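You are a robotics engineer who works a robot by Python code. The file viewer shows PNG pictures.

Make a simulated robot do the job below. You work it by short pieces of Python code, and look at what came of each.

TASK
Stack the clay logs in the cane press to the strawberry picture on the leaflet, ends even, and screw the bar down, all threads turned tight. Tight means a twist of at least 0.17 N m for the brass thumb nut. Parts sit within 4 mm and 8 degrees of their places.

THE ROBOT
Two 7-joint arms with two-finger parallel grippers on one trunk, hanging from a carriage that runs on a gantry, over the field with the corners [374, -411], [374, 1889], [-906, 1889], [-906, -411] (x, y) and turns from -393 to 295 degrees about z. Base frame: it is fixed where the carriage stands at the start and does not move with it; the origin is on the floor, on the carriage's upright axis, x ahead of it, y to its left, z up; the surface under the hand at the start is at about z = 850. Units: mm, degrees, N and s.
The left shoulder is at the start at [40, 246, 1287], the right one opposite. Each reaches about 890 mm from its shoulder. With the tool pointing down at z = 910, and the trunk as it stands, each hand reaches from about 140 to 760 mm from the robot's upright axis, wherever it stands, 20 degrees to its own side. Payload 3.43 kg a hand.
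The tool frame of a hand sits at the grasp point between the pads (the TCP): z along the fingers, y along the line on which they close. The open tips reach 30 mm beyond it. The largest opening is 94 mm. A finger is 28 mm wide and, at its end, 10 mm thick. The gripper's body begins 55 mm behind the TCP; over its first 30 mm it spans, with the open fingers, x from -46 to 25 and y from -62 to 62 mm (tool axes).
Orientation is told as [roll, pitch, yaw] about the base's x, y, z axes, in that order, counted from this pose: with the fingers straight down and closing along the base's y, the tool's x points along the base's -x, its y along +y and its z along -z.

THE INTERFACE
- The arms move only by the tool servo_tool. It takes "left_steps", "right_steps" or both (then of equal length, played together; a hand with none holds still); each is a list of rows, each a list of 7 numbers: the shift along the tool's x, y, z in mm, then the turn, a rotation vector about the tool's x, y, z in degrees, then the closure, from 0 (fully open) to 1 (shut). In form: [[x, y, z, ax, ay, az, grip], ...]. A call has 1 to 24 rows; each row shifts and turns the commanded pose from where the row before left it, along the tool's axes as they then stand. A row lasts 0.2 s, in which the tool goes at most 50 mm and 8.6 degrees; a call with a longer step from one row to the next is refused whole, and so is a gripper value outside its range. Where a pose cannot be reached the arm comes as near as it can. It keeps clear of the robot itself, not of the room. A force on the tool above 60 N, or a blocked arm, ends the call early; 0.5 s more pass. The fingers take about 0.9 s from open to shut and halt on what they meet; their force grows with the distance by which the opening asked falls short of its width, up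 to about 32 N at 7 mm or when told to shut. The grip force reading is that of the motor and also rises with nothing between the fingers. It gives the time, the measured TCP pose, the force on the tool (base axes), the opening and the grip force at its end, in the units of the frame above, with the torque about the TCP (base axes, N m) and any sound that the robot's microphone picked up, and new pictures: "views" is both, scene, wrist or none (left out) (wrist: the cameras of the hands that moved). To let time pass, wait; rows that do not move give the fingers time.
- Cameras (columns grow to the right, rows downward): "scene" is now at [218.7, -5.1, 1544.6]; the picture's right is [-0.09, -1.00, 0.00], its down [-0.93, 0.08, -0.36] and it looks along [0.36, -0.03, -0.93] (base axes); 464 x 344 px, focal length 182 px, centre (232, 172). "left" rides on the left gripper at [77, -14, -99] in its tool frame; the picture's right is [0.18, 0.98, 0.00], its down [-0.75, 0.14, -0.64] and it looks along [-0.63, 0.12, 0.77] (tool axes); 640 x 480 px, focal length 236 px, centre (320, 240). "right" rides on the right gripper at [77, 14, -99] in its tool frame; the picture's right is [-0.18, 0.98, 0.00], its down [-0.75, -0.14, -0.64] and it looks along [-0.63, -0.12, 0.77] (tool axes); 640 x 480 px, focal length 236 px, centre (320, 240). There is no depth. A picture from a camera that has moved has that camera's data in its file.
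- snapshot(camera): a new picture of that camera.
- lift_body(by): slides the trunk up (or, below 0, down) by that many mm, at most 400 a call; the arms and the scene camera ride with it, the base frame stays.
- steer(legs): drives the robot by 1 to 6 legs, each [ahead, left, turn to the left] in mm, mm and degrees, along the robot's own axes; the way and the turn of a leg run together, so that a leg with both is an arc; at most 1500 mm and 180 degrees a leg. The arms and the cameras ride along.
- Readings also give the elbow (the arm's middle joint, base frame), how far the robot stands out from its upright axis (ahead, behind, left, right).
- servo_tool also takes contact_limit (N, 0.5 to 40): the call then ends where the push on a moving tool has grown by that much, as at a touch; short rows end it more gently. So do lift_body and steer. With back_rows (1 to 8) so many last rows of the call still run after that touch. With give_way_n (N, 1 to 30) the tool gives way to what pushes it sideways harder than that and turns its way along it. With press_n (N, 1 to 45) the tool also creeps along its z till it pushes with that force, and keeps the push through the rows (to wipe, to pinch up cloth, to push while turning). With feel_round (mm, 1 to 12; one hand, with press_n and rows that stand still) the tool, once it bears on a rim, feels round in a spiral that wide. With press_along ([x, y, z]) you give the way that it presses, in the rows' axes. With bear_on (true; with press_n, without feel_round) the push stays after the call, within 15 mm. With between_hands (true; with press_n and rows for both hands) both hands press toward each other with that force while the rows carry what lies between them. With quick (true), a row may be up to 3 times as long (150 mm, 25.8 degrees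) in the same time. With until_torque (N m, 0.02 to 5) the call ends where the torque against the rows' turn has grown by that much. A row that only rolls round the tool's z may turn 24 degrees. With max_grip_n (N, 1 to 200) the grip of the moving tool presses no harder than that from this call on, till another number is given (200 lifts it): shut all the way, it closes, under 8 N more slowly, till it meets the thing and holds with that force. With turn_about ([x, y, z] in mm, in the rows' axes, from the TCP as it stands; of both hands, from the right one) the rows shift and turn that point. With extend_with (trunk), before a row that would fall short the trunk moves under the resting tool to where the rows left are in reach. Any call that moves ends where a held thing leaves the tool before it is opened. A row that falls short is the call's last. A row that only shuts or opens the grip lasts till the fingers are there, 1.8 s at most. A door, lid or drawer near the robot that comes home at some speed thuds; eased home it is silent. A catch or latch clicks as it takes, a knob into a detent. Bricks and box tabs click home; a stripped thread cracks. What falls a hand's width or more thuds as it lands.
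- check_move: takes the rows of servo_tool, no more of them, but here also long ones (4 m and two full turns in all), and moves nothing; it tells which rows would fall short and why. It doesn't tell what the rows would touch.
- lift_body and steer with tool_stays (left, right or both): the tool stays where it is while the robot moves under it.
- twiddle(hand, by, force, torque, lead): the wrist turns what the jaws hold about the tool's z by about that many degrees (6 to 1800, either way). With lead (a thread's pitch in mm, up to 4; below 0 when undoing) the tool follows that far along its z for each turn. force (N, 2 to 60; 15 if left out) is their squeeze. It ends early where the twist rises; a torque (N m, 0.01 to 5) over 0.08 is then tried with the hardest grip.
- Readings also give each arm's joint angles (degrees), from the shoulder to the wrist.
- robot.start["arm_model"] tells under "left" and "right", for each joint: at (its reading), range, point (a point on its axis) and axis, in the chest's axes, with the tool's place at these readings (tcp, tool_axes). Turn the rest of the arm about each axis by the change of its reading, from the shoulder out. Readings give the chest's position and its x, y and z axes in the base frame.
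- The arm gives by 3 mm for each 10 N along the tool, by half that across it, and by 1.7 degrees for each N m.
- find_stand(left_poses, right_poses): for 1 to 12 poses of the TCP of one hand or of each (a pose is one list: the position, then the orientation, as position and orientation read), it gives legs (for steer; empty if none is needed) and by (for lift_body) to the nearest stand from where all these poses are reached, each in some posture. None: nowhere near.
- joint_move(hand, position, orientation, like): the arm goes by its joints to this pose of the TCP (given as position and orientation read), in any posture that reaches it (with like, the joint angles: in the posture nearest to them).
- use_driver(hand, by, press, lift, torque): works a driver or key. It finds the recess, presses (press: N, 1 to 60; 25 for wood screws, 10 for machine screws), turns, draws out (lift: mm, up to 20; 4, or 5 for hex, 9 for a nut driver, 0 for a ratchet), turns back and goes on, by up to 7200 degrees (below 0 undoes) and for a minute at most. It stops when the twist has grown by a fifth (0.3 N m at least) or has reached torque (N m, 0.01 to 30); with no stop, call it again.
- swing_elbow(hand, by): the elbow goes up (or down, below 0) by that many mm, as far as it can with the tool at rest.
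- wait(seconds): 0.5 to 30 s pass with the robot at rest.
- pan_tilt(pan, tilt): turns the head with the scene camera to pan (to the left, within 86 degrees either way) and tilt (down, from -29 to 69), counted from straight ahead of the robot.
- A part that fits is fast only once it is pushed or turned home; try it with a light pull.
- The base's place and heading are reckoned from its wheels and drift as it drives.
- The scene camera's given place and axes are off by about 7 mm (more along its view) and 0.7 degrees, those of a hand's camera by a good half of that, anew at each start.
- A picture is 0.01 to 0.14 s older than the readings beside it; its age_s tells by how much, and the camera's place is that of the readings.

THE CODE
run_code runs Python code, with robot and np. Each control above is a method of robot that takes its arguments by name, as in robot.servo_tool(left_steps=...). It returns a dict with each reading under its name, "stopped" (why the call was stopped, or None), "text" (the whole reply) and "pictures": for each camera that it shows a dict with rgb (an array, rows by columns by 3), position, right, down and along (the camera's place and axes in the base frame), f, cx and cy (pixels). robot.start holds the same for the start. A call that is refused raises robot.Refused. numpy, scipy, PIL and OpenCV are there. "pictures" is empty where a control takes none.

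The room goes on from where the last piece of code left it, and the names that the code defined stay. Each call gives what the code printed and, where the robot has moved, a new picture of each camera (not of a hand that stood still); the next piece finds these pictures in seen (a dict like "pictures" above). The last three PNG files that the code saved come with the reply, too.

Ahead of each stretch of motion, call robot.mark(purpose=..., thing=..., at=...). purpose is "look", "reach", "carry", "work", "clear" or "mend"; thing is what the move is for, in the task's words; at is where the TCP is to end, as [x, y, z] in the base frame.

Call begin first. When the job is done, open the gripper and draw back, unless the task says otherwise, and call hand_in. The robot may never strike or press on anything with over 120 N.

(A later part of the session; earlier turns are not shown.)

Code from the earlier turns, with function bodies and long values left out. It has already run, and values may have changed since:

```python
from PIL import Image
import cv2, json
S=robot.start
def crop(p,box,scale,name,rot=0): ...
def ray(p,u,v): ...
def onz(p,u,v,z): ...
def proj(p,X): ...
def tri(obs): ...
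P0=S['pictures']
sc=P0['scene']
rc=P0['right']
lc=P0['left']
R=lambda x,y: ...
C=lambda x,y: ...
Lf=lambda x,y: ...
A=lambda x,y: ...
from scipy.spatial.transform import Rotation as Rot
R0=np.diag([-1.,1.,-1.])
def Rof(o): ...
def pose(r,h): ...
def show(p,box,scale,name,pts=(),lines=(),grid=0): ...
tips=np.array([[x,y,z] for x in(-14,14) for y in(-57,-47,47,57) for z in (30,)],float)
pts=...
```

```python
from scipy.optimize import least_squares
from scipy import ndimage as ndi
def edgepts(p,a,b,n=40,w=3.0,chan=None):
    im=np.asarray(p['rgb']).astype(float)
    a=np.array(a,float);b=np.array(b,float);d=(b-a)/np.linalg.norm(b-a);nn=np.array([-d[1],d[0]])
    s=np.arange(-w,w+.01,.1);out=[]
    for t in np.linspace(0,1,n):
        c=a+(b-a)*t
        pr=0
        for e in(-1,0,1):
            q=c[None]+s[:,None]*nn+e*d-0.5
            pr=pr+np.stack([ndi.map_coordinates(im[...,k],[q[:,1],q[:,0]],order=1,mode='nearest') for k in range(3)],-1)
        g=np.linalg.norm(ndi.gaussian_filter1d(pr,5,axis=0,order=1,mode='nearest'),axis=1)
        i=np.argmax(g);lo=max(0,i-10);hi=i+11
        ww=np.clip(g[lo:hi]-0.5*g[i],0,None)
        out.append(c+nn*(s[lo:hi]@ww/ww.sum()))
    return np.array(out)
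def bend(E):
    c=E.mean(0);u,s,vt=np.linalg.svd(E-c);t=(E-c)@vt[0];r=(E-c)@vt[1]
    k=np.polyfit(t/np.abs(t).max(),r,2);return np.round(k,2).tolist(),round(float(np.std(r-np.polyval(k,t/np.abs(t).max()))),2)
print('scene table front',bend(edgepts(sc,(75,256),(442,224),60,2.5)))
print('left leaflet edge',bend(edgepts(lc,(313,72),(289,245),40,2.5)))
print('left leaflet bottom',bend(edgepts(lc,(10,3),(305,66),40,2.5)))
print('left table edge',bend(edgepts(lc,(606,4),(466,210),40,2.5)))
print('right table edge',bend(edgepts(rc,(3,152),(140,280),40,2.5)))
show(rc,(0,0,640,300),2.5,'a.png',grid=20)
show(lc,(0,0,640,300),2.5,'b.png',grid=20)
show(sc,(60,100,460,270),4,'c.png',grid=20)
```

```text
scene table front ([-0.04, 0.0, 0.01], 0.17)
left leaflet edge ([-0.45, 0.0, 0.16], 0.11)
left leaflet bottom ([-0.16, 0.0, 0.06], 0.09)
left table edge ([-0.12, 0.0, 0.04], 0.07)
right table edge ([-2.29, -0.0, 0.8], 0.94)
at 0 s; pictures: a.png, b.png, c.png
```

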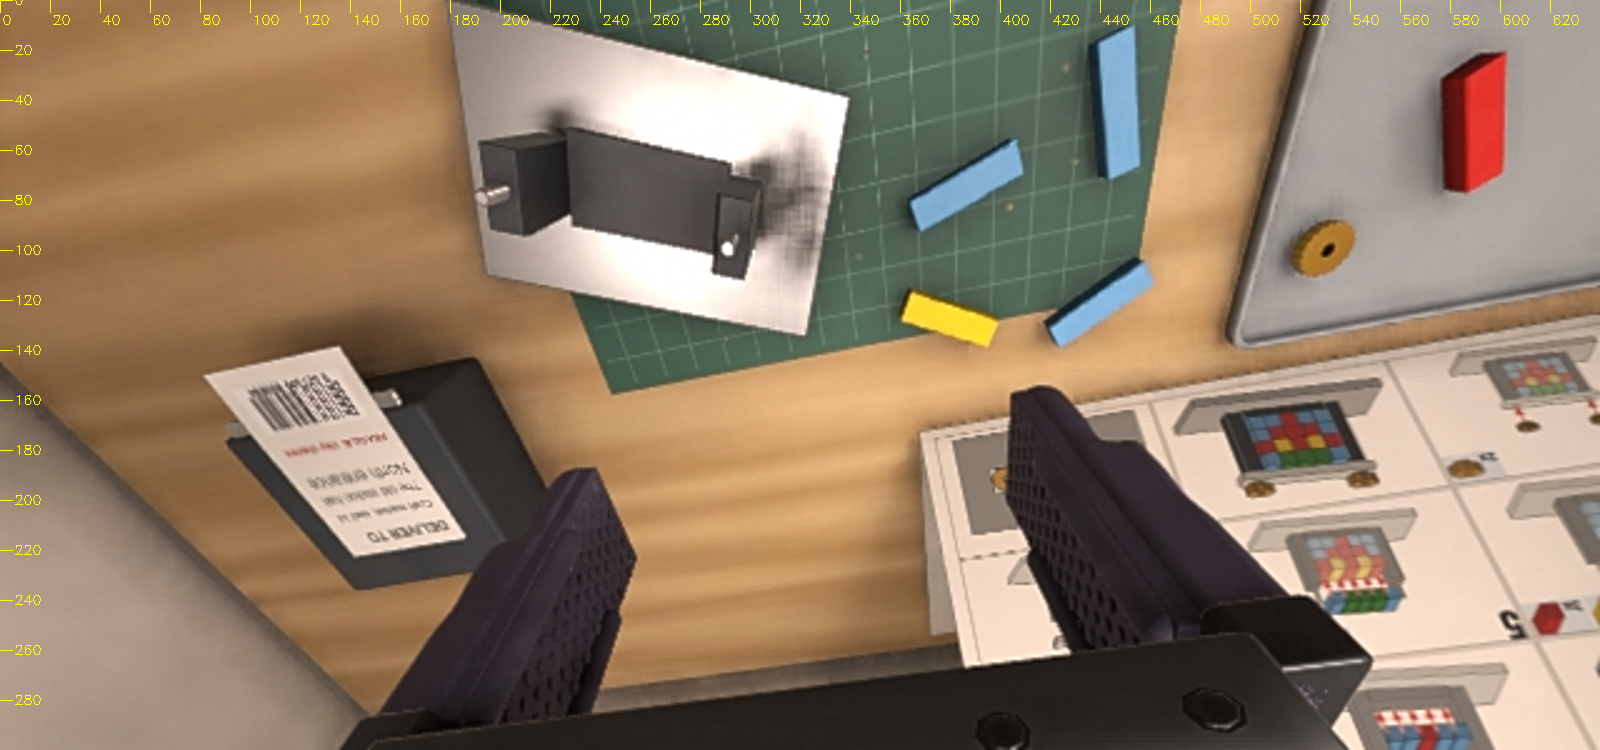

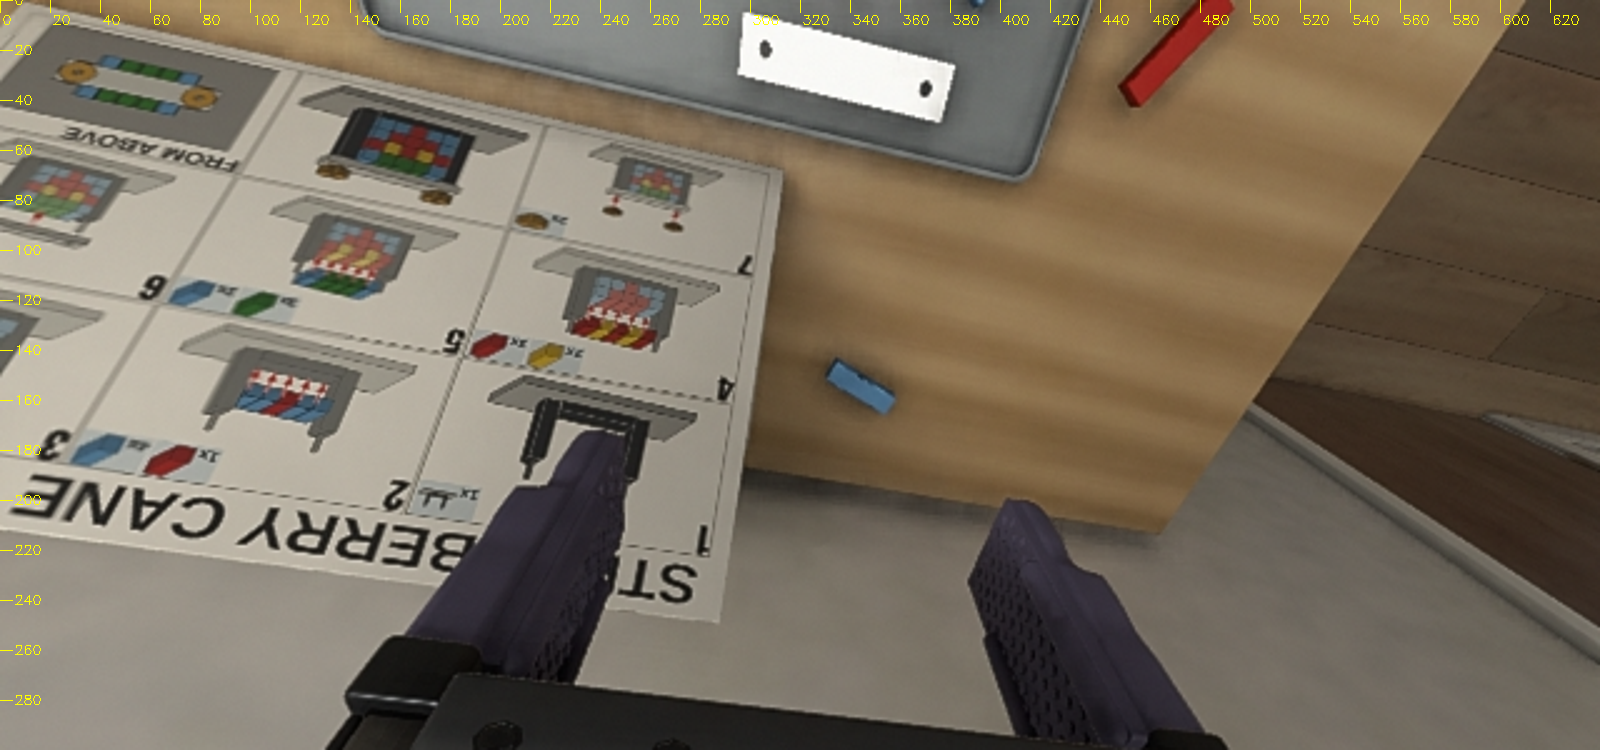

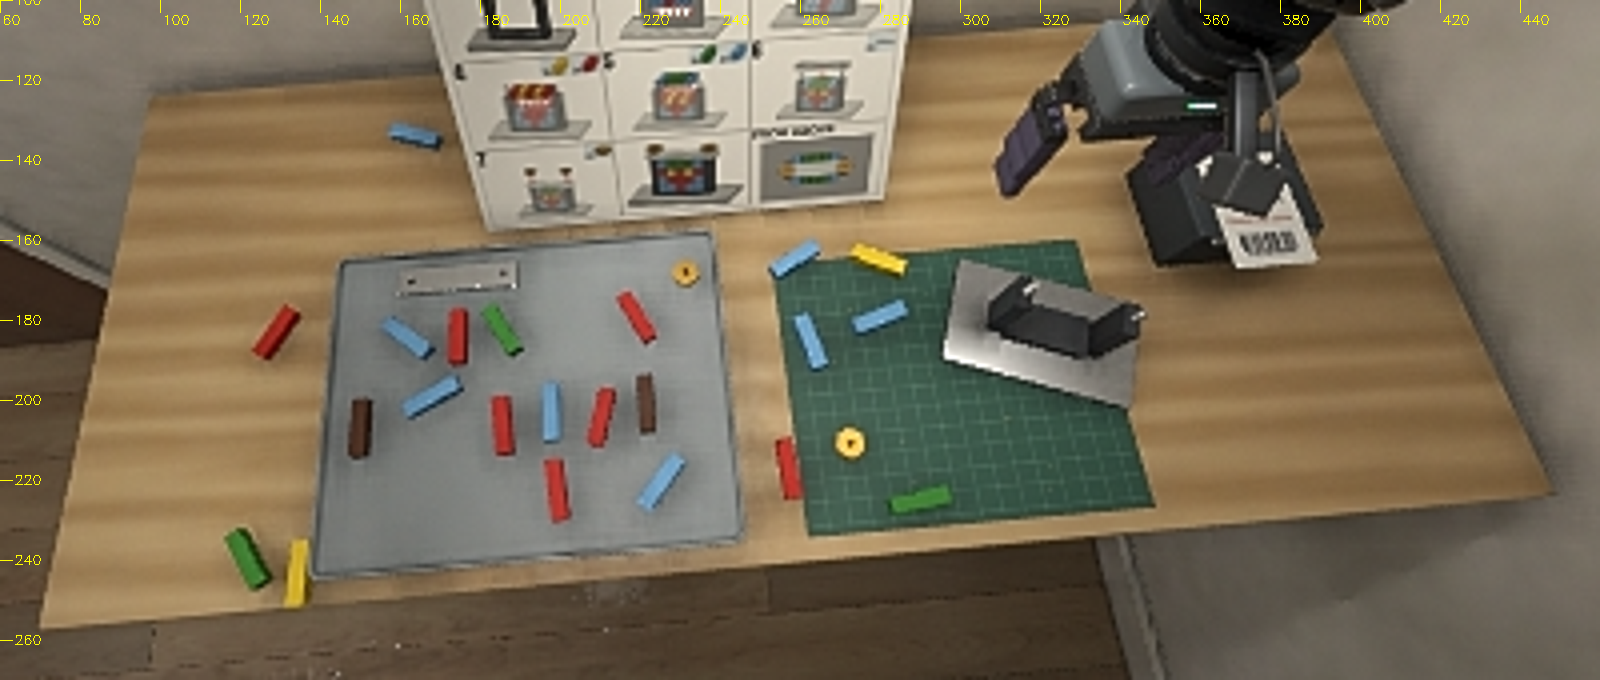

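```python
def adj(p,x):
    Rc=np.stack([p['right'],p['down'],p['along']],1)
    u,s,vt=np.linalg.svd(Rc);Rc=u@vt
    Rc=Rc@Rot.from_rotvec(np.radians(x[3:6])).as_matrix()
    q=dict(p);q['position']=np.array(p['position'])+x[:3];q['right'],q['down'],q['along']=Rc.T;return q
cams0=dict(s=sc,r=rc,l=lc)
r_=lambda x,y:('r',160+x/5,y/5)
c_=lambda x,y:('s',240+x/12,140+y/12)
l_=lambda x,y:('l',260+x/5,y/5)
a_=lambda x,y:('s',100+x/5,60+y/5)
r2=lambda x,y:('r',x/2.5,y/2.5); l2=lambda x,y:('l',x/2.5,y/2.5); s4=lambda x,y:('s',60+x/4,100+y/4)
pts0=dict(plate_fl=([r_(812,670),c_(722,297)],'pl'),plate_nl=([r_(900,193),c_(668,592)],'pl'),plate_nr=([r_(98,0),c_(1232,742)],'pl'),
  studL=([r_(655,497),c_(945,373)],'st'),studR=([r_(165,395),c_(1270,460)],'st'),mat_fr=([r_(425,788),c_(1068,240)],'t'),
  yellow=([r_(1100,640),c_(480,293)],'lg'),blue1=([r_(1135,373),c_(482,468)],'lg'),blue2=([r_(1440,205),c_(274,540)],'lg'),blue3=([r_(1402,612),c_(225,293)],'lg'),
  red=([r2(1481,122),s4(638,317)],'lg'),nut=([r2(1328,250),s4(685,273)],None),
  holeL=([l_(552,177),a_(314,551)],'bar'),holeR=([l_(231,97),a_(430,541)],'bar'),farblue=([l_(425,777),a_(319,368)],'lg'),
  tab_fl=([l2(1162,533),s4(151,97)],'t'),leaf_bl=([l2(783,169),s4(488,231)],'t'),leaf_br=([r2(919,432),s4(884,199)],'t'),
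  leaf_tl=([l2(720,622),a_(310,100)],None),
  nutpicL=([l2(436,198),r2(1363,479),a_(619,386)],None),nutpicR=([l2(332,172),r2(1260,489),a_(686,386)],None),
  nut7=([l2(532,221),r2(1466,469),a_(553,389)],None))
names=list(pts0);lev=['pl','st','lg','bar']
tr,Rr=pose(S,'right');tl,Rl=pose(S,'left')
f_=lambda x,y:(130+x/3.8,130+y/3.8)
fing=[('r',tr,Rr,(1,-1),f_(412,218)),('r',tr,Rr,(-1,-1),f_(473,355)),('r',tr,Rr,(1,1),f_(1044,103)),('r',tr,Rr,(-1,1),f_(1036,262)),
 ('l',tl,Rl,(1,-1),f_(452,162)),('l',tl,Rl,(-1,-1),f_(455,305)),('l',tl,Rl,(1,1),f_(1037,265)),('l',tl,Rl,(-1,1),f_(977,390))]
screws=[((100,723),(1310,738)),((347,698),(1098,717)),((1031,621),(525,657)),((1351,585),(262,629))]
def unpack(x):
    cams={k:adj(cams0[k],x[6*i:6*i+6]) for i,k in enumerate('srl')}
    return cams,dict(zip(lev,x[18:22])),x[22:25],x[25:37].reshape(4,3),x[37:].reshape(-1,3)
def res(x):
    cams,Z,fg,sw,X=unpack(x);Z['t']=850.;r=[]
    for n,Xi in zip(names,X):
        ob,l=pts0[n]
        for k,u,v in ob: r+=list((proj(cams[k],Xi)-(u,v))/0.5)
        if l:r.append((Xi[2]-Z[l])/1.0)
    for k,t,Rm,(sx,sy),uv in fing: r+=list((proj(cams[k],t+Rm@[sx*fg[0],sy*fg[1],fg[2]])-uv)/0.7)
    for (a,b),s in zip(screws,sw):
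        r+=list((proj(cams['r'],tr+Rr@s)-f_(*a))/0.7)+list((proj(cams['l'],tl+Rl@(s*[1,-1,1]))-f_(*b))/0.7)+[(s[0]-24)/3,(s[2]+65)/10]
    for t,Rm,y,uv in((tr,Rr,51,(1162,617)),(tl,Rl,51,(238,358)),(tl,Rl,-51,(430,343))):
        r+=list((proj(cams['s'],t+Rm@[13,y,30])-(70+uv[0]/4.8,20+uv[1]/4.8))/0.7)
    r+=list(x[:6]/[6,6,8,.6,.6,.6])+list(x[6:12]/[3,3,3,.4,.4,.4])+list(x[12:18]/[3,3,3,.4,.4,.4])
    r+=[(fg[0]-13.5)/1,(fg[1]-47)/1.5,(fg[2]-30)/1,(Z['lg']-865.5)/1]
    return np.array(r)
x0=np.r_[np.zeros(18),858,950,865,860,13.5,47,30,np.array([[24,y,-65] for y in(-40,-20,20,40)]).ravel(),np.concatenate([tri([(cams0[k],u,v) for k,u,v in pts0[n][0]])[0] for n in names])]
sol=least_squares(res,x0,loss='soft_l1');cams,Z,fg,sw,X=unpack(sol.x)
np.set_printoptions(precision=2)
print(sol.cost,sol.x[:18].reshape(3,6),Z,fg,sw)
for n,Xi in zip(names,X):print(n,Xi,[proj(cams[k],Xi)-(u,v) for k,u,v in pts0[n][0]])
for k,t,Rm,(sx,sy),uv in fing: print(proj(cams[k],t+Rm@[sx*fg[0],sy*fg[1],fg[2]])-uv)
```

```text
15.266111880359944 [[-3.44 -1.75  2.15 -0.55 -0.75  0.02]
 [ 6.59 -2.34 -2.75 -0.49 -0.2   0.23]
 [ 0.58 -4.56  0.68  0.32 -0.07  0.31]] {'pl': np.float64(864.2006150136018), 'st': np.float64(952.0424815778085), 'lg': np.float64(865.2708503936996), 'bar': np.float64(860.9606614108816)} [13.26 47.62 30.  ] [[ 24.75 -37.64 -63.97]
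 [ 24.03 -20.8  -63.66]
 [ 25.4   21.4  -64.68]
 [ 24.53  38.66 -64.08]]
plate_fl [ 480.57 -297.29  864.19] [array([ 0.  , -0.02]), array([ 0.02, -0.06])]
plate_nl [ 381.36 -258.08  864.17] [array([-0.02, -0.04]), array([-0.04, -0.19])]
plate_nr [ 317.58 -422.61  864.24] [array([-0.  ,  0.02]), array([-0.02,  0.12])]
studL [ 417.22 -318.06  952.11] [array([-0.06, -0.01]), array([-0.2 , -0.03])]
studR [ 383.08 -405.36  951.98] [array([ 0.09, -0.03]), array([ 0.43, -0.05])]
mat_fr [ 496.45 -426.4   850.02] [array([-0.03,  0.02]), array([-0.09,  0.03])]
yellow [ 487.84 -215.57  865.33] [array([-0.03,  0.04]), array([-0.09,  0.14])]
blue1 [ 426.4  -205.26  865.35] [array([-0.03,  0.02]), array([-0.12,  0.11])]
blue2 [ 407.33 -135.4   865.2 ] [array([0.07, 0.06]), array([0.23, 0.23])]
blue3 [ 496.47 -132.2   865.07] [array([ 0.11, -0.01]), array([ 0.4 , -0.14])]
red [446.82  32.33 865.32] [array([-0.03, -0.04]), array([-0.09, -0.11])]
nut [490.72 -17.86 864.57] [array([-0.03, -0.09]), array([-0.06, -0.35])]
holeL [506.28 259.69 860.96] [array([-0.,  0.]), array([-0.01,  0.  ])]
holeR [506.32 166.35 860.96] [array([-0.08,  0.02]), array([-0.2 ,  0.14])]
farblue [679.1  265.39 865.13] [array([-0.14, -0.13]), array([-0.6 , -0.32])]
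tab_fl [764.81 574.79 850.01] [array([-0.02,  0.02]), array([-0.03,  0.05])]
leaf_bl [558.86 184.79 850.15] [array([0.03, 0.09]), array([0.16, 0.4 ])]
leaf_br [ 559.59 -235.22  850.12] [array([-0.09,  0.11]), array([-0.29,  0.41])]
leaf_tl [ 720.61  186.07 1100.3 ] [array([-0.07,  0.14]), array([-0.12,  0.57])]
nutpicL [600.46   2.03 922.96] [array([ 0.1 , -0.22]), array([-0.06,  0.21]), array([-0.1 , -0.09])]
nutpicR [598.54 -51.36 920.27] [array([ 0.21, -0.43]), array([-0.08,  0.35]), array([-0.  , -0.36])]
nut7 [601.89  52.99 925.56] [array([-0.01,  0.05]), array([ 0.02, -0.16]), array([ 0.12, -0.36])]
[-0.11 -0.06]
[ 0.41 -0.36]
[-0.17 -0.45]
[0.33 0.04]
[0.18 1.18]
[-0.28  1.37]
[-0.15 -0.2 ]
[ 0.51 -0.39]
at 0 s; pictures: none, as the robot has not moved
```

```python
scA,rcA,lcA=cams['s'],cams['r'],cams['l']
def ortho(p,z,x0,x1,y0,y1,s=1.5):
    xs=x1-(np.arange(int((x1-x0)*s))+.5)/s; ys=y1-(np.arange(int((y1-y0)*s))+.5)/s
    G=np.stack(np.broadcast_arrays(xs[:,None],ys[None,:],z),-1)
    uv=proj(p,G).astype(np.float32)-0.5
    return cv2.remap(np.asarray(p['rgb']).astype(np.uint8),uv[...,0],uv[...,1],cv2.INTER_CUBIC)
logs0={'B1':(793,525),'B2':(813,627),'B3':(900,597),'B4':(627,803),'B5':(488,715),'B6':(340,695),'B7':(310,620),'B8':(320,370),
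'R1':(785,785),'R2':(597,597),'R3':(552,720),'R4':(496,812),'R5':(428,732),'R6':(372,620),'R7':(145,615),
'G1':(950,825),'G2':(428,612),'G3':(110,897),'Y1':(898,524),'Y2':(172,915),'N1':(608,705),'N2':(250,735)}
O=ortho(scA,865,150,750,-500,500,1.6);Ov=O.copy()
LOG={}
for n,(a,b) in logs0.items():
    c=onz(scA,100+a/5,60+b/5,863)
    i,j=int((750-c[0])*1.6),int((500-c[1])*1.6)
    sub=O[max(i-60,0):i+60,j-60:j+60].astype(float);col=O[i-3:i+4,j-3:j+4].reshape(-1,3).mean(0)
    m=np.linalg.norm(sub-col,axis=2)<(45 if n[0]!='N' else 30)
    lab,_=ndi.label(m);m=lab==lab[min(i,60),60]
    I,J=np.nonzero(m);Q=np.c_[750-(I+max(i-60,0)+.5)/1.6,500-(J+j-60+.5)/1.6]
    c=Q.mean(0);w,v=np.linalg.eigh(np.cov(Q.T));ang=np.degrees(np.arctan2(v[1,1],v[0,1]));ang=(ang+90)%180-90
    LOG[n]=np.r_[c,ang];print(n,LOG[n],np.sqrt(12*w))
    cv2.putText(Ov,n,(j+14,i),0,0.6,(255,255,255),2)
Image.fromarray(Ov).save('a.png')
print('nut mat',onz(scA,*C(390,848)[1:],864))
# press
for n,q,z in(('bed',[(333,255),(662,327),(345,450)],875),('postR',[(160,285),(233,298),(247,472),(182,460)],935),('postL',[(640,388),(710,402),(688,560),(626,545)],935)):
    print(n,[onz(rcA,*R(*a)[1:],z) for a in q])
```

```text
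B1 [ 495.71 -130.79  -61.38] [11.36 50.02]
B2 [ 407.87 -134.09   12.68] [13.29 51.95]
B3 [ 426.63 -205.62  -72.3 ] [12.89 52.12]
B4 [287.83  20.34 -40.72] [12.86 52.85]
B5 [360.47 120.07   1.54] [12.59 53.12]
B6 [384.78 233.59 -63.46] [13.34 52.87]
B7 [445.84 259.67  50.64] [14.25 52.37]
B8 [679.03 265.53  68.73] [14.66 51.84]
R1 [289.12 -97.4    1.44] [12.41 48.92]
R2 [448.1   33.19  27.19] [11.99 48.23]
R3 [350.97  72.78 -15.5 ] [12.   47.15]
R4 [288.17 115.8    6.43] [12.02 49.75]
R5 [351.89 166.04   5.66] [12.68 49.61]
R6 [443.08 210.39   0.57] [13.   49.57]
R7 [462.91 390.46 -30.29] [14.42 52.93]
G1 [ 253.33 -212.26  -84.89] [17.94 60.26]
G2 [446.86 167.52  29.83] [19.21 52.38]
G3 [251.36 391.79  32.79] [14.39 52.76]
Y1 [ 488.97 -213.01   62.37] [13.18 44.55]
Y2 [235.52 344.19   1.03] [13.08 52.09]
N1 [360.47  29.29   0.01] [15.64 49.45]
N2 [358.89 299.4    0.85] [17.55 53.36]
nut mat [ 307.6  -156.45  864.  ]
bed [array([ 367.27, -388.62,  875.  ]), array([ 394.6 , -317.63,  875.  ]), array([ 403.57, -402.58,  875.  ])]
postR [array([ 367.04, -404.83,  935.  ]), array([ 371.56, -391.95,  935.  ]), array([ 398.98, -403.5 ,  935.  ]), array([ 394.4 , -415.82,  935.  ])]
postL [array([ 400.56, -318.21,  935.  ]), array([ 405.54, -304.87,  935.  ]), array([ 432.71, -316.5 ,  935.  ]), array([ 427.3 , -329.03,  935.  ])]
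at 0 s; pictures: a.png
```

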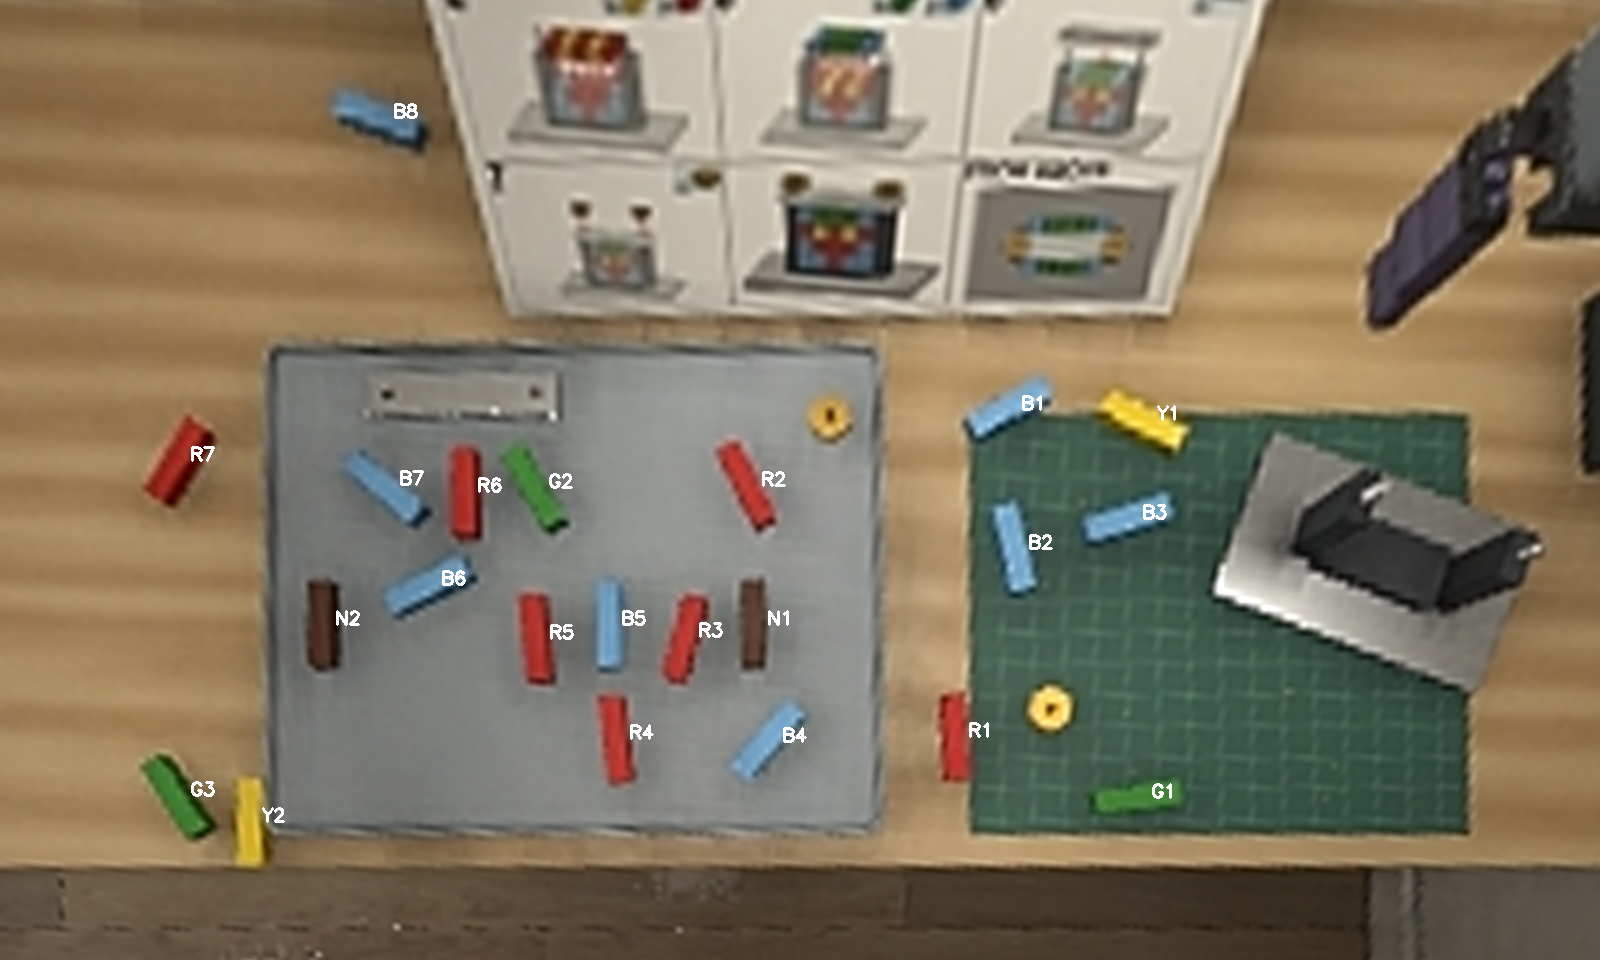

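```python
AM=S['arm_model']
def fk(h,q,full=False):
    m=AM[h];Rm=np.eye(3);t=np.zeros(3);ax=[];pt=[]
    for i in range(7):
        a=np.array(m['axis'][i]);a=a/np.linalg.norm(a);p=np.array(m['point'][i])
        ax.append(Rm@a);pt.append(Rm@p+t)
        th=np.radians(q[i]-m['at'][i]);K=np.array([[0,-a[2],a[1]],[a[2],0,-a[0]],[-a[1],a[0],0]])
        Ri=np.eye(3)+np.sin(th)*K+(1-np.cos(th))*K@K
        t=Rm@(p-Ri@p)+t;Rm=Rm@Ri
    T=Rm@np.array(m['tcp'])+t;Rt=Rm@np.array(m['tool_axes']).T
    return (T,Rt,np.array(ax),np.array(pt)) if full else (T,Rt)
def ik(h,T,Rt,q,it=60):
    q=np.array(q,float);rg=np.array(AM[h]['range']);mid=rg.mean(1);hw=(rg[:,1]-rg[:,0])/2
    for k in range(it):
        t,Rm,ax,pt=fk(h,q,True)
        e=np.r_[(T-t)/300,Rot.from_matrix(Rt@Rm.T).as_rotvec()]
        J=np.r_[np.cross(ax,t-pt).T/300,ax.T]
        Jp=J.T@np.linalg.inv(J@J.T+1e-3*np.eye(6))
        g=-((q-mid)/hw)**5*0.15*(k<it-8)
        dq=Jp@e+(np.eye(7)-Jp@J)@g
        dq*=min(1,0.3/np.abs(dq).max())
        q=np.clip(q+np.degrees(dq),rg[:,0],rg[:,1])
    t,Rm=fk(h,q)
    return q,np.linalg.norm(T-t)+300*np.linalg.norm(Rot.from_matrix(Rt@Rm.T).as_rotvec()),np.minimum(q-rg[:,0],rg[:,1]-q).min()
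def Ry(yaw): return Rof([0,0,yaw])
tg={n:(np.r_[v[:2],884],v[2]+90) for n,v in LOG.items() if n[0]!='N'}
tg['pressR']=(np.array([389,-390,908.]),68.7);tg['pressHi']=(np.array([400,-362,1030.]),68.7);tg['bar']=(np.array([506,213,884.]),90)
for base in([0,200,1287],[50,200,1287],[50,260,1287]):
    print('base',base)
    for n,(T,yaw) in tg.items():
        q,e,mg=ik('right',T-base,Ry(yaw),AM['right']['at'])
        print('  ',n,round(yaw),q.round(0),round(e,1),round(mg),(fk('right',q,True)[3][3]+base).round(0))
print(robot.find_stand(right_poses=[list(tg[n][0])+[0,0,tg[n][1]] for n in('pressR','pressHi','B8','R7','G3','Y2','B4','R1','G1','bar','R4')]))
```

```text
base [0, 200, 1287]
   B1 29 [-66. 147.  24.  95. -35.  14. 120.] 40.1 0 [ 318. -220. 1379.]
   B2 103 [-64. 138.  23. 113. -38.   1.  47.] 0.0 2 [ 286. -265. 1374.]
   B3 18 [-62. 132.  19. 105. -38.   7. 120.] 0.0 4 [ 261. -292. 1369.]
   B4 49 [-66. 147.  37. 134. -45. -17. 134.] 120.2 0 [ 319. -215. 1384.]
   B5 92 [-66. 147.  50. 120. -51.  -7.  95.] 260.2 0 [ 320. -211. 1390.]
   B6 27 [-66. 147.  58. 113. -54.  -4. 168.] 425.2 0 [ 320. -208. 1393.]
   B7 141 [-66. 147.  58. 103. -53.   2.  48.] 475.9 0 [ 320. -209. 1393.]
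   B8 159 [-66. 147.  50.  68. -46.  21.  12.] 661.4 0 [ 320. -211. 1389.]
   R1 91 [-63. 134.  20. 133. -39. -16.  67.] 0.0 3 [ 272. -281. 1370.]
   R2 117 [-66. 147.  42. 107. -46.   3.  51.] 168.9 0 [ 319. -213. 1386.]
   R3 74 [-66. 147.  45. 123. -48.  -8. 108.] 191.0 0 [ 320. -212. 1387.]
   R4 96 [-66. 147.  50. 131. -52. -15. 101.] 267.2 0 [ 320. -211. 1390.]
   R5 96 [-66. 147.  54. 120. -53.  -7.  97.] 326.7 0 [ 320. -210. 1391.]
   R6 91 [-66. 147.  55. 105. -52.   1.  95.] 405.9 0 [ 320. -209. 1392.]
   R7 60 [-66. 147.  63.  98. -54.   2. 138.] 666.6 0 [ 319. -207. 1396.]
   G1 5 [-17.  93. -17. 130. -61. -18. 120.] 0.0 14 [  71. -385. 1287.]
   G2 120 [-66. 147.  53. 105. -51.   2.  61.] 348.1 0 [ 320. -210. 1391.]
   G3 123 [-66. 147.  68. 125. -59. -13. 107.] 685.4 0 [ 319. -206. 1398.]
   Y1 152 [-66. 140.  19.  92. -34.  16. -14.] 11.6 0 [ 295. -256. 1368.]
   Y2 91 [-66. 147.  67. 130. -60. -15. 139.] 626.9 0 [ 319. -207. 1398.]
   pressR 69 [-47. 117.   1.  91. -41.  17.  42.] 0.0 19 [ 175. -348. 1369.]
   pressHi 69 [-25. 121.  -4.  99. -54.  23.  44.] 0.0 26 [ 140. -337. 1432.]
   bar 90 [-66. 147.  54.  94. -51.   7.  88.] 441.4 0 [ 320. -209. 1392.]
base [50, 200, 1287]
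   B1 29 [-66. 141.  25. 105. -38.   6. 120.] 9.2 0 [ 350. -248. 1372.]
   B2 103 [-62. 134.  19. 121. -38.  -5.  47.] 0.0 4 [ 317. -283. 1376.]
   B3 18 [-58. 126.  15. 114. -39.   0. 120.] 0.0 8 [ 282. -314. 1372.]
   B4 49 [-66. 147.  37. 141. -46. -24. 140.] 148.2 0 [ 369. -215. 1384.]
   B5 92 [-66. 147.  50. 128. -52. -12. 103.] 265.8 0 [ 370. -211. 1390.]
   B6 27 [-66. 147.  60. 121. -57.  -8. 172.] 415.0 0 [ 369. -208. 1394.]
   B7 141 [-66. 147.  59. 110. -54.  -3.  55.] 463.8 0 [ 370. -208. 1394.]
   B8 159 [-66. 147.  52.  75. -48.  17.  14.] 608.9 0 [ 370. -210. 1391.]
   R1 91 [-64. 132.  16. 140. -38. -24.  67.] 0.0 2 [ 311. -293. 1362.]
   R2 117 [-66. 147.  41. 116. -46.  -3.  56.] 143.4 0 [ 369. -214. 1386.]
   R3 74 [-66. 147.  45. 131. -49. -14. 115.] 197.8 0 [ 370. -212. 1387.]
   R4 96 [-66. 147.  51. 139. -54. -21. 110.] 297.5 0 [ 370. -210. 1390.]
   R5 96 [-66. 147.  55. 128. -54. -12. 105.] 335.9 0 [ 370. -209. 1392.]
   R6 91 [-66. 147.  56. 112. -53.  -3. 101.] 392.7 0 [ 370. -209. 1393.]
   R7 60 [-66. 147.  64. 104. -55.  -1. 144.] 654.7 0 [ 369. -207. 1396.]
   G1 5 [ -5. 103. -41. 136. -47. -20. 118.] 0.0 8 [ 118. -381. 1340.]
   G2 120 [-66. 147.  54. 113. -52.  -3.  67.] 332.3 0 [ 370. -210. 1391.]
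   G3 123 [-66. 147.  69. 132. -62. -17. 118.] 720.1 0 [ 369. -206. 1399.]
   Y1 152 [-63. 134.  17. 102. -36.   9. -14.] 0.0 3 [ 319. -283. 1372.]
   Y2 91 [-66. 147.  68. 137. -63. -20. 151.] 669.1 0 [ 369. -206. 1398.]
   pressR 69 [-30. 106.  -8.  98. -50.   9.  36.] 0.0 34 [ 162. -373. 1351.]
   pressHi 69 [ -9. 119. -18. 108. -55.  19.  43.] 0.0 28 [ 144. -347. 1437.]
   bar 90 [-66. 147.  55. 102. -52.   3.  94.] 414.7 0 [ 370. -209. 1392.]
base [50, 260, 1287]
   B1 29 [-64. 135.  21. 102. -38.   8. 112.] 0.0 2 [ 327. -216. 1368.]
   B2 103 [-56. 127.  12. 118. -38.  -2.  37.] 0.0 10 [ 281. -253. 1377.]
   B3 18 [-54. 121.   9. 108. -39.   4. 110.] 0.0 12 [ 253. -274. 1368.]
   B4 49 [-66. 147.  23. 141. -36. -25. 126.] 40.2 0 [ 367. -161. 1379.]
   B5 92 [-66. 147.  43. 129. -48. -13.  95.] 176.0 0 [ 370. -153. 1387.]
   B6 27 [-66. 147.  55. 122. -53.  -9. 170.] 339.3 0 [ 370. -149. 1392.]
   B7 141 [-66. 147.  56. 112. -53.  -3.  50.] 377.9 0 [ 370. -149. 1392.]
   B8 159 [-66. 147.  50.  75. -48.  18.   9.] 538.5 0 [ 370. -151. 1389.]
   R1 91 [-52. 116.   5. 137. -42. -21.  50.] 0.0 7 [ 228. -290. 1356.]
   R2 117 [-66. 147.  33. 116. -41.  -2.  49.] 59.5 0 [ 369. -157. 1382.]
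   R3 74 [-66. 147.  36. 132. -44. -15. 106.] 104.2 0 [ 369. -155. 1384.]
   R4 96 [-66. 147.  43. 140. -50. -23. 100.] 205.7 0 [ 370. -153. 1386.]
   R5 96 [-66. 147.  49. 130. -51. -14.  98.] 247.6 0 [ 370. -151. 1389.]
   R6 91 [-66. 147.  52. 114. -51.  -3.  95.] 307.3 0 [ 370. -150. 1391.]
   R7 60 [-66. 147.  62. 106. -55.  -1. 139.] 568.2 0 [ 369. -148. 1395.]
   G1 5 [  3. 109. -53. 130. -39. -12. 109.] 0.0 14 [ 105. -315. 1372.]
   G2 120 [-66. 147.  49. 114. -50.  -3.  61.] 247.5 0 [ 370. -151. 1389.]
   G3 123 [-66. 147.  67. 135. -61. -18. 114.] 636.3 0 [ 369. -147. 1398.]
   Y1 152 [-61. 130.  12.  96. -34.  13. -22.] 0.0 5 [ 301. -240. 1370.]
   Y2 91 [-66. 147.  65. 140. -62. -21. 147.] 587.0 0 [ 369. -147. 1397.]
   pressR 69 [-34. 107.  -8.  87. -48.  16.  28.] 0.0 32 [ 169. -312. 1348.]
   pressHi 69 [-11. 119. -20.  97. -54.  24.  34.] 0.0 28 [ 149. -289. 1431.]
   bar 90 [-66. 147.  52. 104. -50.   3.  89.] 332.5 0 [ 370. -150. 1390.]
{'stopped': None, 'text': 'legs: [[150.0, 300.0, 0.0], [0.0, 0.0, 15.0]]\nby: 100.0', 'legs': [[150.0, 300.0, 0.0], [0.0, 0.0, 15.0]], 'by': 100.0, 'pictures': {}}
at 0 s; pictures: scene
```

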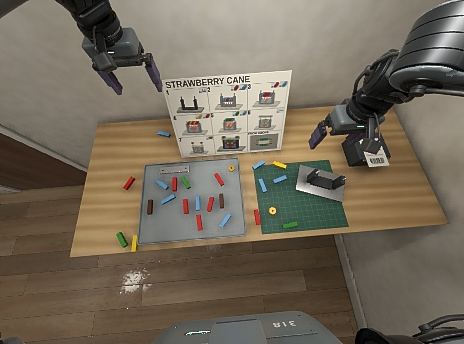

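```python
import time
np.set_printoptions(precision=1)
def tobase(T,Rt,b):
    Rb=Rot.from_euler('z',b[3],degrees=True).as_matrix()
    return Rb.T@(T-np.array(b[:3])),Rb.T@Rt
seedR=[90,20,-90,90,-60,20,90]
t0=time.time()
for base in([50,260,1287,0],[100,260,1350,0],[100,260,1387,15]):
    print('base',base)
    for n,(T,yaw) in tg.items():
        q,e,mg=ik('right',*tobase(T,Ry(yaw),base),seedR)
        print('  ',n,round(yaw),q.round(0),round(e,1),round(mg),(fk('right',q,True)[3][3]).round(0))
print(time.time()-t0)
```

```text
base [50, 260, 1287, 0]
   B1 29 [  80.   63. -101.   97.  -71.   -7.   95.] 0.0 13 [ 219. -533.  -39.]
   B2 103 [ 73.  75. -97. 115. -71. -13.  25.] 0.0 13 [ 153. -565.  -38.]
   B3 18 [ 70.  78. -91. 104. -70.  -9.  97.] 0.0 14 [ 133. -572.  -35.]
   B4 49 [  76.   57. -111.  140.  -74.  -29.  120.] 0.0 4 [ 239. -516.  -60.]
   B5 92 [  86.   32. -115.  126.  -69.  -18.   89.] 0.0 15 [ 339. -404.  -34.]
   B6 27 [  84.   13. -109.  111.  -72.  -13.  160.] 0.0 12 [ 374. -294.  -47.]
   B7 141 [  88.    7. -113.   98.  -67.   -5.   39.] 0.0 17 [ 379. -260.  -22.]
   B8 159 [  84.  -22. -147.   23.  -49.   49.   -1.] 58.7 0 [ 344. -106.  -60.]
   R1 91 [ 57.  85. -90. 136. -68. -25.  45.] 0.0 8 [  92. -581.  -34.]
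   R2 117 [  85.   46. -110.  113.  -70.  -12.   38.] 0.0 14 [ 294. -471.  -34.]
   R3 74 [  84.   43. -113.  129.  -71.  -21.   99.] 0.0 13 [ 304. -456.  -42.]
   R4 96 [  85.   30. -119.  137.  -70.  -26.   96.] 0.0 7 [ 344. -393.  -43.]
   R5 96 [  87.   23. -116.  124.  -68.  -17.   93.] 0.0 16 [ 363. -351.  -28.]
   R6 91 [  88.   16. -113.  104.  -67.   -7.   87.] 0.0 17 [ 373. -310.  -23.]
   R7 60 [  83.  -14. -108.   69.  -73.   -1.  115.] 0.0 9 [ 358. -135.  -49.]
   G1 5 [ 45. 104. -85. 129. -52. -15. 105.] 0.0 15 [   6. -583.   38.]
   G2 120 [  88.   23. -113.  107.  -67.   -9.   53.] 0.0 17 [ 363. -352.  -24.]
   G3 123 [  84.  -21. -112.  102.  -72.  -10.   90.] 0.0 2 [343. -97. -45.]
   Y1 152 [  79.   69. -100.   91.  -70.   -4.  -41.] 0.0 14 [ 185. -552.  -34.]
   Y2 91 [  84.  -16. -113.  112.  -72.  -13.  126.] 0.0 7 [ 355. -125.  -44.]
   pressR 69 [ 66.  88. -87.  82. -70.   2.  15.] 0.0 14 [  79. -584.  -15.]
   pressHi 69 [ 80.  91. -77.  90. -84.   0.  20.] 83.6 0 [  68. -585.    2.]
   bar 90 [  88.   13. -112.   91.  -68.   -3.   77.] 0.0 16 [ 375. -297.  -26.]
base [100, 260, 1350, 0]
   B1 29 [ 63.  66. -93. 100. -65. -15.  93.] 0.0 19 [ 188. -543.  -76.]
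   B2 103 [ 54.  77. -90. 115. -61. -21.  20.] 0.0 23 [ 127. -569.  -62.]
   B3 18 [ 52.  81. -86. 106. -59. -14.  93.] 0.0 25 [ 109. -575.  -51.]
   B4 49 [  51.   60. -101.  136.  -69.  -45.  110.] 0.0 8 [ 190. -524. -128.]
   B5 92 [  71.   33. -114.  124.  -70.  -32.   87.] 0.0 14 [ 319. -407. -109.]
   B6 27 [  71.   13. -109.  110.  -74.  -26.  160.] 0.0 10 [ 354. -293. -122.]
   B7 141 [  77.    8. -113.   98.  -68.  -16.   39.] 0.0 16 [ 368. -262.  -89.]
   B8 159 [  75.  -15. -120.   26.  -65.   16.  -20.] 0.0 8 [ 346. -131.  -95.]
   R1 91 [ 37.  85. -88. 133. -51. -35.  33.] 0.0 11 [  77. -581.  -47.]
   R2 117 [  70.   49. -104.  114.  -67.  -24.   35.] 0.0 17 [ 269. -480.  -93.]
   R3 74 [  66.   44. -110.  127.  -70.  -35.   95.] 0.0 14 [ 276. -462. -115.]
   R4 96 [  68.   30. -119.  132.  -71.  -41.   93.] 0.0 12 [ 319. -394. -128.]
   R5 96 [  73.   22. -116.  121.  -69.  -30.   92.] 0.0 15 [ 347. -349. -106.]
   R6 91 [  76.   16. -112.  104.  -68.  -19.   87.] 0.0 16 [ 361. -313.  -91.]
   R7 60 [  71.  -13. -105.   70.  -74.  -14.  114.] 0.0 10 [ 342. -140. -115.]
   G1 5 [ 31. 101. -91. 125. -33. -20.  97.] 0.0 19 [  21. -585.   31.]
   G2 120 [  76.   24. -112.  108.  -67.  -21.   53.] 0.0 17 [ 349. -356.  -90.]
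   G3 123 [  67.  -22. -115.   96.  -77.  -23.   87.] 0.0 1 [ 313.  -93. -133.]
   Y1 152 [ 63.  73. -93.  94. -62. -10. -43.] 0.0 22 [ 156. -560.  -61.]
   Y2 91 [  68.  -17. -117.  106.  -77.  -26.  125.] 0.0 6 [ 326. -118. -133.]
   pressR 69 [ 52.  91. -87.  85. -55.   3.  17.] 0.0 29 [  61. -586.  -15.]
   pressHi 69 [ 53.  99. -69.  98. -74.   3.  22.] 0.0 10 [  27. -585.   24.]
   bar 90 [  77.   15. -110.   93.  -67.  -14.   77.] 0.0 17 [ 364. -305.  -87.]
base [100, 260, 1387, 15]
   B1 29 [ 41.  83. -85. 106. -49. -16.  93.] 0.0 35 [  88. -579.  -50.]
   B2 103 [ 33.  91. -89. 118. -37. -22.  18.] 0.0 26 [  53. -586.  -19.]
   B3 18 [ 32.  95. -89. 109. -34. -11.  95.] 0.0 35 [  41. -586.   -1.]
   B4 49 [ 20.  74. -86. 134. -42. -53.  91.] 0.0 10 [  85. -563. -116.]
   B5 92 [  51.   50. -102.  126.  -67.  -44.   83.] 0.0 17 [ 225. -485. -157.]
   B6 27 [  58.   28. -103.  113.  -75.  -37.  162.] 0.0 9 [ 302. -378. -172.]
   B7 141 [  68.   24. -109.  104.  -67.  -26.   43.] 0.0 17 [ 335. -356. -130.]
   B8 159 [  71.   14. -102.   54.  -65.   -5.  -13.] 0.0 19 [ 355. -301. -115.]
   R1 91 [ 14.  93. -91. 130. -16. -36.  23.] 0.0 14 [  43. -586.  -12.]
   R2 117 [ 49.  66. -92. 118. -60. -32.  31.] 0.0 24 [ 163. -544. -110.]
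   R3 74 [ 41.  61. -93. 129. -63. -47.  87.] 0.0 15 [ 164. -527. -147.]
   R4 96 [  45.   47. -105.  131.  -70.  -55.   86.] 0.0 13 [ 212. -474. -186.]
   R5 96 [  58.   38. -109.  123.  -69.  -42.   91.] 0.0 15 [ 276. -432. -160.]
   R6 91 [  65.   33. -107.  110.  -68.  -30.   88.] 0.0 16 [ 308. -406. -136.]
   R7 60 [  66.    3. -103.   80.  -71.  -21.  121.] 0.0 13 [ 348. -235. -144.]
   G1 5 [  5. 102. -97. 121.   2. -19.  98.] 0.0 23 [  32. -584.   38.]
   G2 120 [  62.   41. -104.  113.  -67.  -31.   53.] 0.0 17 [ 280. -447. -134.]
   G3 123 [  62.  -12. -115.   97.  -75.  -29.   93.] 0.0 9 [ 322. -150. -164.]
   Y1 152 [ 42.  89. -90.  99. -43.  -7. -41.] 0.0 41 [  63. -585.  -25.]
   Y2 91 [  61.   -7. -118.  106.  -76.  -34.  130.] 0.0 8 [ 324. -175. -173.]
   pressR 69 [  34.  102. -101.   88.  -24.   13.   28.] 0.0 45 [  11. -584.   33.]
   pressHi 69 [ 48. 119. -91. 103. -48.  10.  24.] 0.0 28 [ -62. -558.   89.]
   bar 90 [  67.   33. -104.  100.  -66.  -24.   80.] 0.0 18 [ 313. -406. -125.]
3.001938581466675
at 0 s; pictures: none, as the robot has not moved
```

```python
def rows_from(poses,t,Rm,grips):
    rows=[]
    if np.isscalar(grips): grips=[grips]*len(poses)
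    for (T,Rt),g in zip(poses,grips):
        rows.append([float(v) for v in np.r_[Rm.T@(T-t),np.degrees(Rot.from_matrix(Rm.T@Rt).as_rotvec()),g]]);t,Rm=T,Rt
    return rows
print('table right corners',onz(scA,448,223,850),onz(rcA,0,146,850),onz(rcA,140,282,850))
def emu(seq,b):
    ps=[]
    for T,yaw in seq:
        t,Rm=tobase(np.array(T,float),Ry(yaw),b);ps.append((t+[0,0,1287],Rm))
    return robot.check_move(right_steps=rows_from(ps,tr,Rr,0))
up=lambda n,z=990:(np.r_[tg[n][0][:2],z],tg[n][1])
for b in([100,260,1387,15],[60,260,1350,15]):
  for n in('B4','R4','B6','R7','G3','Y2','B8','G1'):
    r=emu([up('pressHi',1020),tg['pressR'],up('pressHi',1020),up(n),tg[n],up(n),up('pressHi',1020),tg['pressR']],b)
    print(b,n,r['text'])
print(r.keys())
```

```text
table right corners [ 211.9 -788.7  850. ] [ 407.1 -793.5  850. ] [ 738.7 -800.6  850. ]
[100, 260, 1387, 15] B4 right hand would fall short: row 4, 5, 6, 7 (row 4: joint 4 at its end (1 is at the shoulder); short by 143.0 mm and 7.0 degrees; another posture of the arm reaches the last pose; with extend_with the robot looks for a place from which the rows are in reach)
[100, 260, 1387, 15] R4 right hand would fall short: row 4, 5, 6, 7 (row 4: joint 4 at its end (1 is at the shoulder); short by 231.0 mm and 13.0 degrees; another posture of the arm reaches the last pose; with extend_with the robot looks for a place from which the rows are in reach)
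[100, 260, 1387, 15] B6 right hand would fall short: row 4, 5, 6 (row 4: joint 5, 7 at its end (1 is at the shoulder); short by 48.0 mm and 4.0 degrees; another posture of the arm reaches the last pose; with extend_with the robot looks for a place from which the rows are in reach)
[100, 260, 1387, 15] R7 every row is in reach
[100, 260, 1387, 15] G3 right hand would fall short: row 4, 5, 6, 7 (row 4: joint 4 at its end (1 is at the shoulder); short by 508.0 mm and 36.0 degrees; another posture of the arm reaches the last pose; with extend_with the robot looks for a place from which the rows are in reach)
[100, 260, 1387, 15] Y2 right hand would fall short: row 4, 5, 6, 7 (row 4: joint 4 at its end (1 is at the shoulder); short by 471.0 mm and 14.0 degrees; another posture of the arm reaches the last pose; with extend_with the robot looks for a place from which the rows are in reach)
[100, 260, 1387, 15] B8 every row is in reach
[100, 260, 1387, 15] G1 every row is in reach
[60, 260, 1350, 15] B4 right hand would fall short: row 4, 5, 6, 7 (row 4: joint 4 at its end (1 is at the shoulder); short by 146.0 mm and 7.0 degrees; another posture of the arm reaches the last pose; with extend_with the robot looks for a place from which the rows are in reach)
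[60, 260, 1350, 15] R4 right hand would fall short: row 4, 5, 6, 7 (row 4: joint 4 at its end (1 is at the shoulder); short by 229.0 mm and 13.0 degrees; another posture of the arm reaches the last pose; with extend_with the robot looks for a place from which the rows are in reach)
[60, 260, 1350, 15] B6 right hand would fall short: row 4, 6 (row 4: joint 5, 7 at its end (1 is at the shoulder); short by 22.0 mm and 2.0 degrees; another posture of the arm reaches the last pose; with extend_with the robot looks for a place from which the rows are in reach)
[60, 260, 1350, 15] R7 every row is in reach
[60, 260, 1350, 15] G3 right hand would fall short: row 4, 5, 6, 7 (row 4: joint 4 at its end (1 is at the shoulder); short by 503.0 mm and 36.0 degrees; another posture of the arm reaches the last pose; with extend_with the robot looks for a place from which the rows are in reach)
[60, 260, 1350, 15] Y2 right hand would fall short: row 4, 5, 6, 7 (row 4: joint 4 at its end (1 is at the shoulder); short by 469.0 mm and 14.0 degrees; another posture of the arm reaches the last pose; with extend_with the robot looks for a place from which the rows are in reach)
[60, 260, 1350, 15] B8 every row is in reach
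[60, 260, 1350, 15] G1 every row is in reach
dict_keys(['stopped', 'text', 'every row is in reach', 'pictures'])
at 0 s; pictures: scene
```

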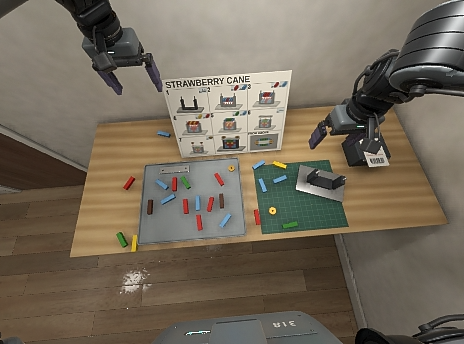

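```python
up=lambda n,z=960:(np.r_[tg[n][0][:2],z],tg[n][1])
tg['B6']=(tg['B6'][0],26.5)
t0=time.time()
for b in([0,260,1387,15],[20,260,1387,25],[20,300,1387,10],[0,220,1387,25],[40,260,1420,20],[0,300,1350,15],[-20,260,1350,25]):
  bad=[]
  for n in('B4','R4','B6','R7','G3','Y2','B8','G1','R1','B3','Y1'):
    r=emu([up('pressHi',1010),tg['pressR'],up('pressHi',1010),up(n),tg[n],up(n),up('pressHi',1010),tg['pressR']],b)
    if not r['every row is in reach']: bad.append(n+':'+r['text'][28:115])
  print(b,round(time.time()-t0),*bad,sep='\n   ')
```

```text
Traceback (most recent call last):
  File "code11", line 9, in <module>
    if not r['every row is in reach']: bad.append(n+':'+r['text'][28:115])
           ~^^^^^^^^^^^^^^^^^^^^^^^^^
KeyError: 'every row is in reach'
at 0 s; pictures: scene
```

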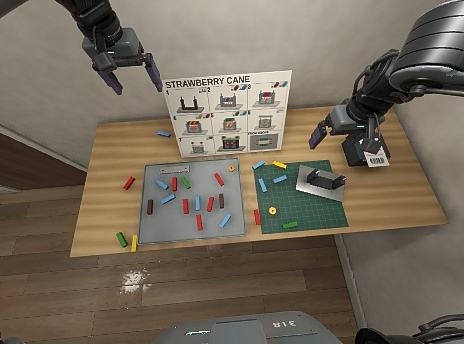

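```python
ok=lambda r:'every row is in reach' in r['text']
t0=time.time()
for b in([0,260,1387,15],[20,260,1387,25],[20,300,1387,10],[0,220,1387,25],[40,260,1420,20],[0,300,1350,15],[-20,260,1350,25]):
  bad=[]
  for n in('B4','R4','B6','R7','G3','Y2','B8','G1','R1','B3','Y1'):
    r=emu([up('pressHi',1010),tg['pressR'],up('pressHi',1010),up(n),tg[n],up(n),up('pressHi',1010),tg['pressR']],b)
    if not ok(r): bad.append(n+':'+r['text'][28:135].replace('(1 is at the shoulder)',''))
  print(b,round(time.time()-t0),*bad,sep='\n   ')
```

```text
[0, 260, 1387, 15]
   5
   B8: row 5, 6 (row 5: joint 3 at its end ; short by 45.0 mm and 0.0 degrees; another post
[20, 260, 1387, 25]
   10
   B4: row 6 (row 6: joint 4 at its end ; short by 3.0 mm and 0.0 degrees; another posture 
   G3: row 4, 7 (row 4: joint 4 at its end ; short by 385.0 mm and 27.0 degrees; another po
   Y2: row 4, 5, 7 (row 4: joint 4 at its end ; short by 374.0 mm and 11.0 degrees; another
[20, 300, 1387, 10]
   15
   B8: row 5 (row 5: joint 3 at its end ; short by 17.0 mm and 0.0 degrees; another posture
[0, 220, 1387, 25]
   19
[40, 260, 1420, 20]
   23
[0, 300, 1350, 15]
   28
   Y2: row 4, 7 (row 4: joint 4, 5 at its end ; short by 291.0 mm and 8.0 degrees; another 
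[-20, 260, 1350, 25]
   34
   B4: row 4, 6 (row 4: joint 4 at its end ; short by 41.0 mm and 2.0 degrees; another post
   R4: row 4, 7, 8 (row 4: joint 4 at its end ; short by 99.0 mm and 6.0 degrees; another p
   G3: row 4, 7 (row 4: joint 4 at its end ; short by 373.0 mm and 27.0 degrees; another po
   Y2: row 4, 5, 6, 7 (row 4: joint 4 at its end ; short by 371.0 mm and 11.0 degrees; anot
at 0 s; pictures: scene
```

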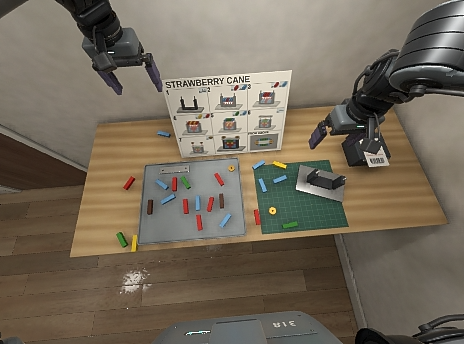

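```python
tg['nut1']=(np.array([307.6,-156.5,884.]),68.7);tg['nut2']=(np.array([490.7,-17.9,884.]),90)
for b in([20,240,1405,22],[30,240,1400,22],[40,240,1400,22]):
  bad=[]
  for n in tg:
    if n.startswith('press'):continue
    r=emu([up('pressHi',1020),tg['pressR'],up('pressHi',1020),up(n,970),tg[n],up(n,970),up('pressHi',1020),tg['pressR']],b)
    if not ok(r): bad.append(n+':'+r['text'][28:135].replace('(1 is at the shoulder)',''))
  print(b,*bad,sep='\n   ')
```

```text
[20, 240, 1405, 22]
[30, 240, 1400, 22]
   Y2: row 4, 7 (row 4: joint 4 at its end ; short by 375.0 mm and 11.0 degrees; another po
[40, 240, 1400, 22]
   B4: row 4, 7 (row 4: joint 4 at its end ; short by 45.0 mm and 2.0 degrees; another post
   G3: row 4, 7 (row 4: joint 4 at its end ; short by 421.0 mm and 30.0 degrees; another po
   Y2: row 4, 5, 7 (row 4: joint 4 at its end ; short by 405.0 mm and 13.0 degrees; another
at 0 s; pictures: scene
```

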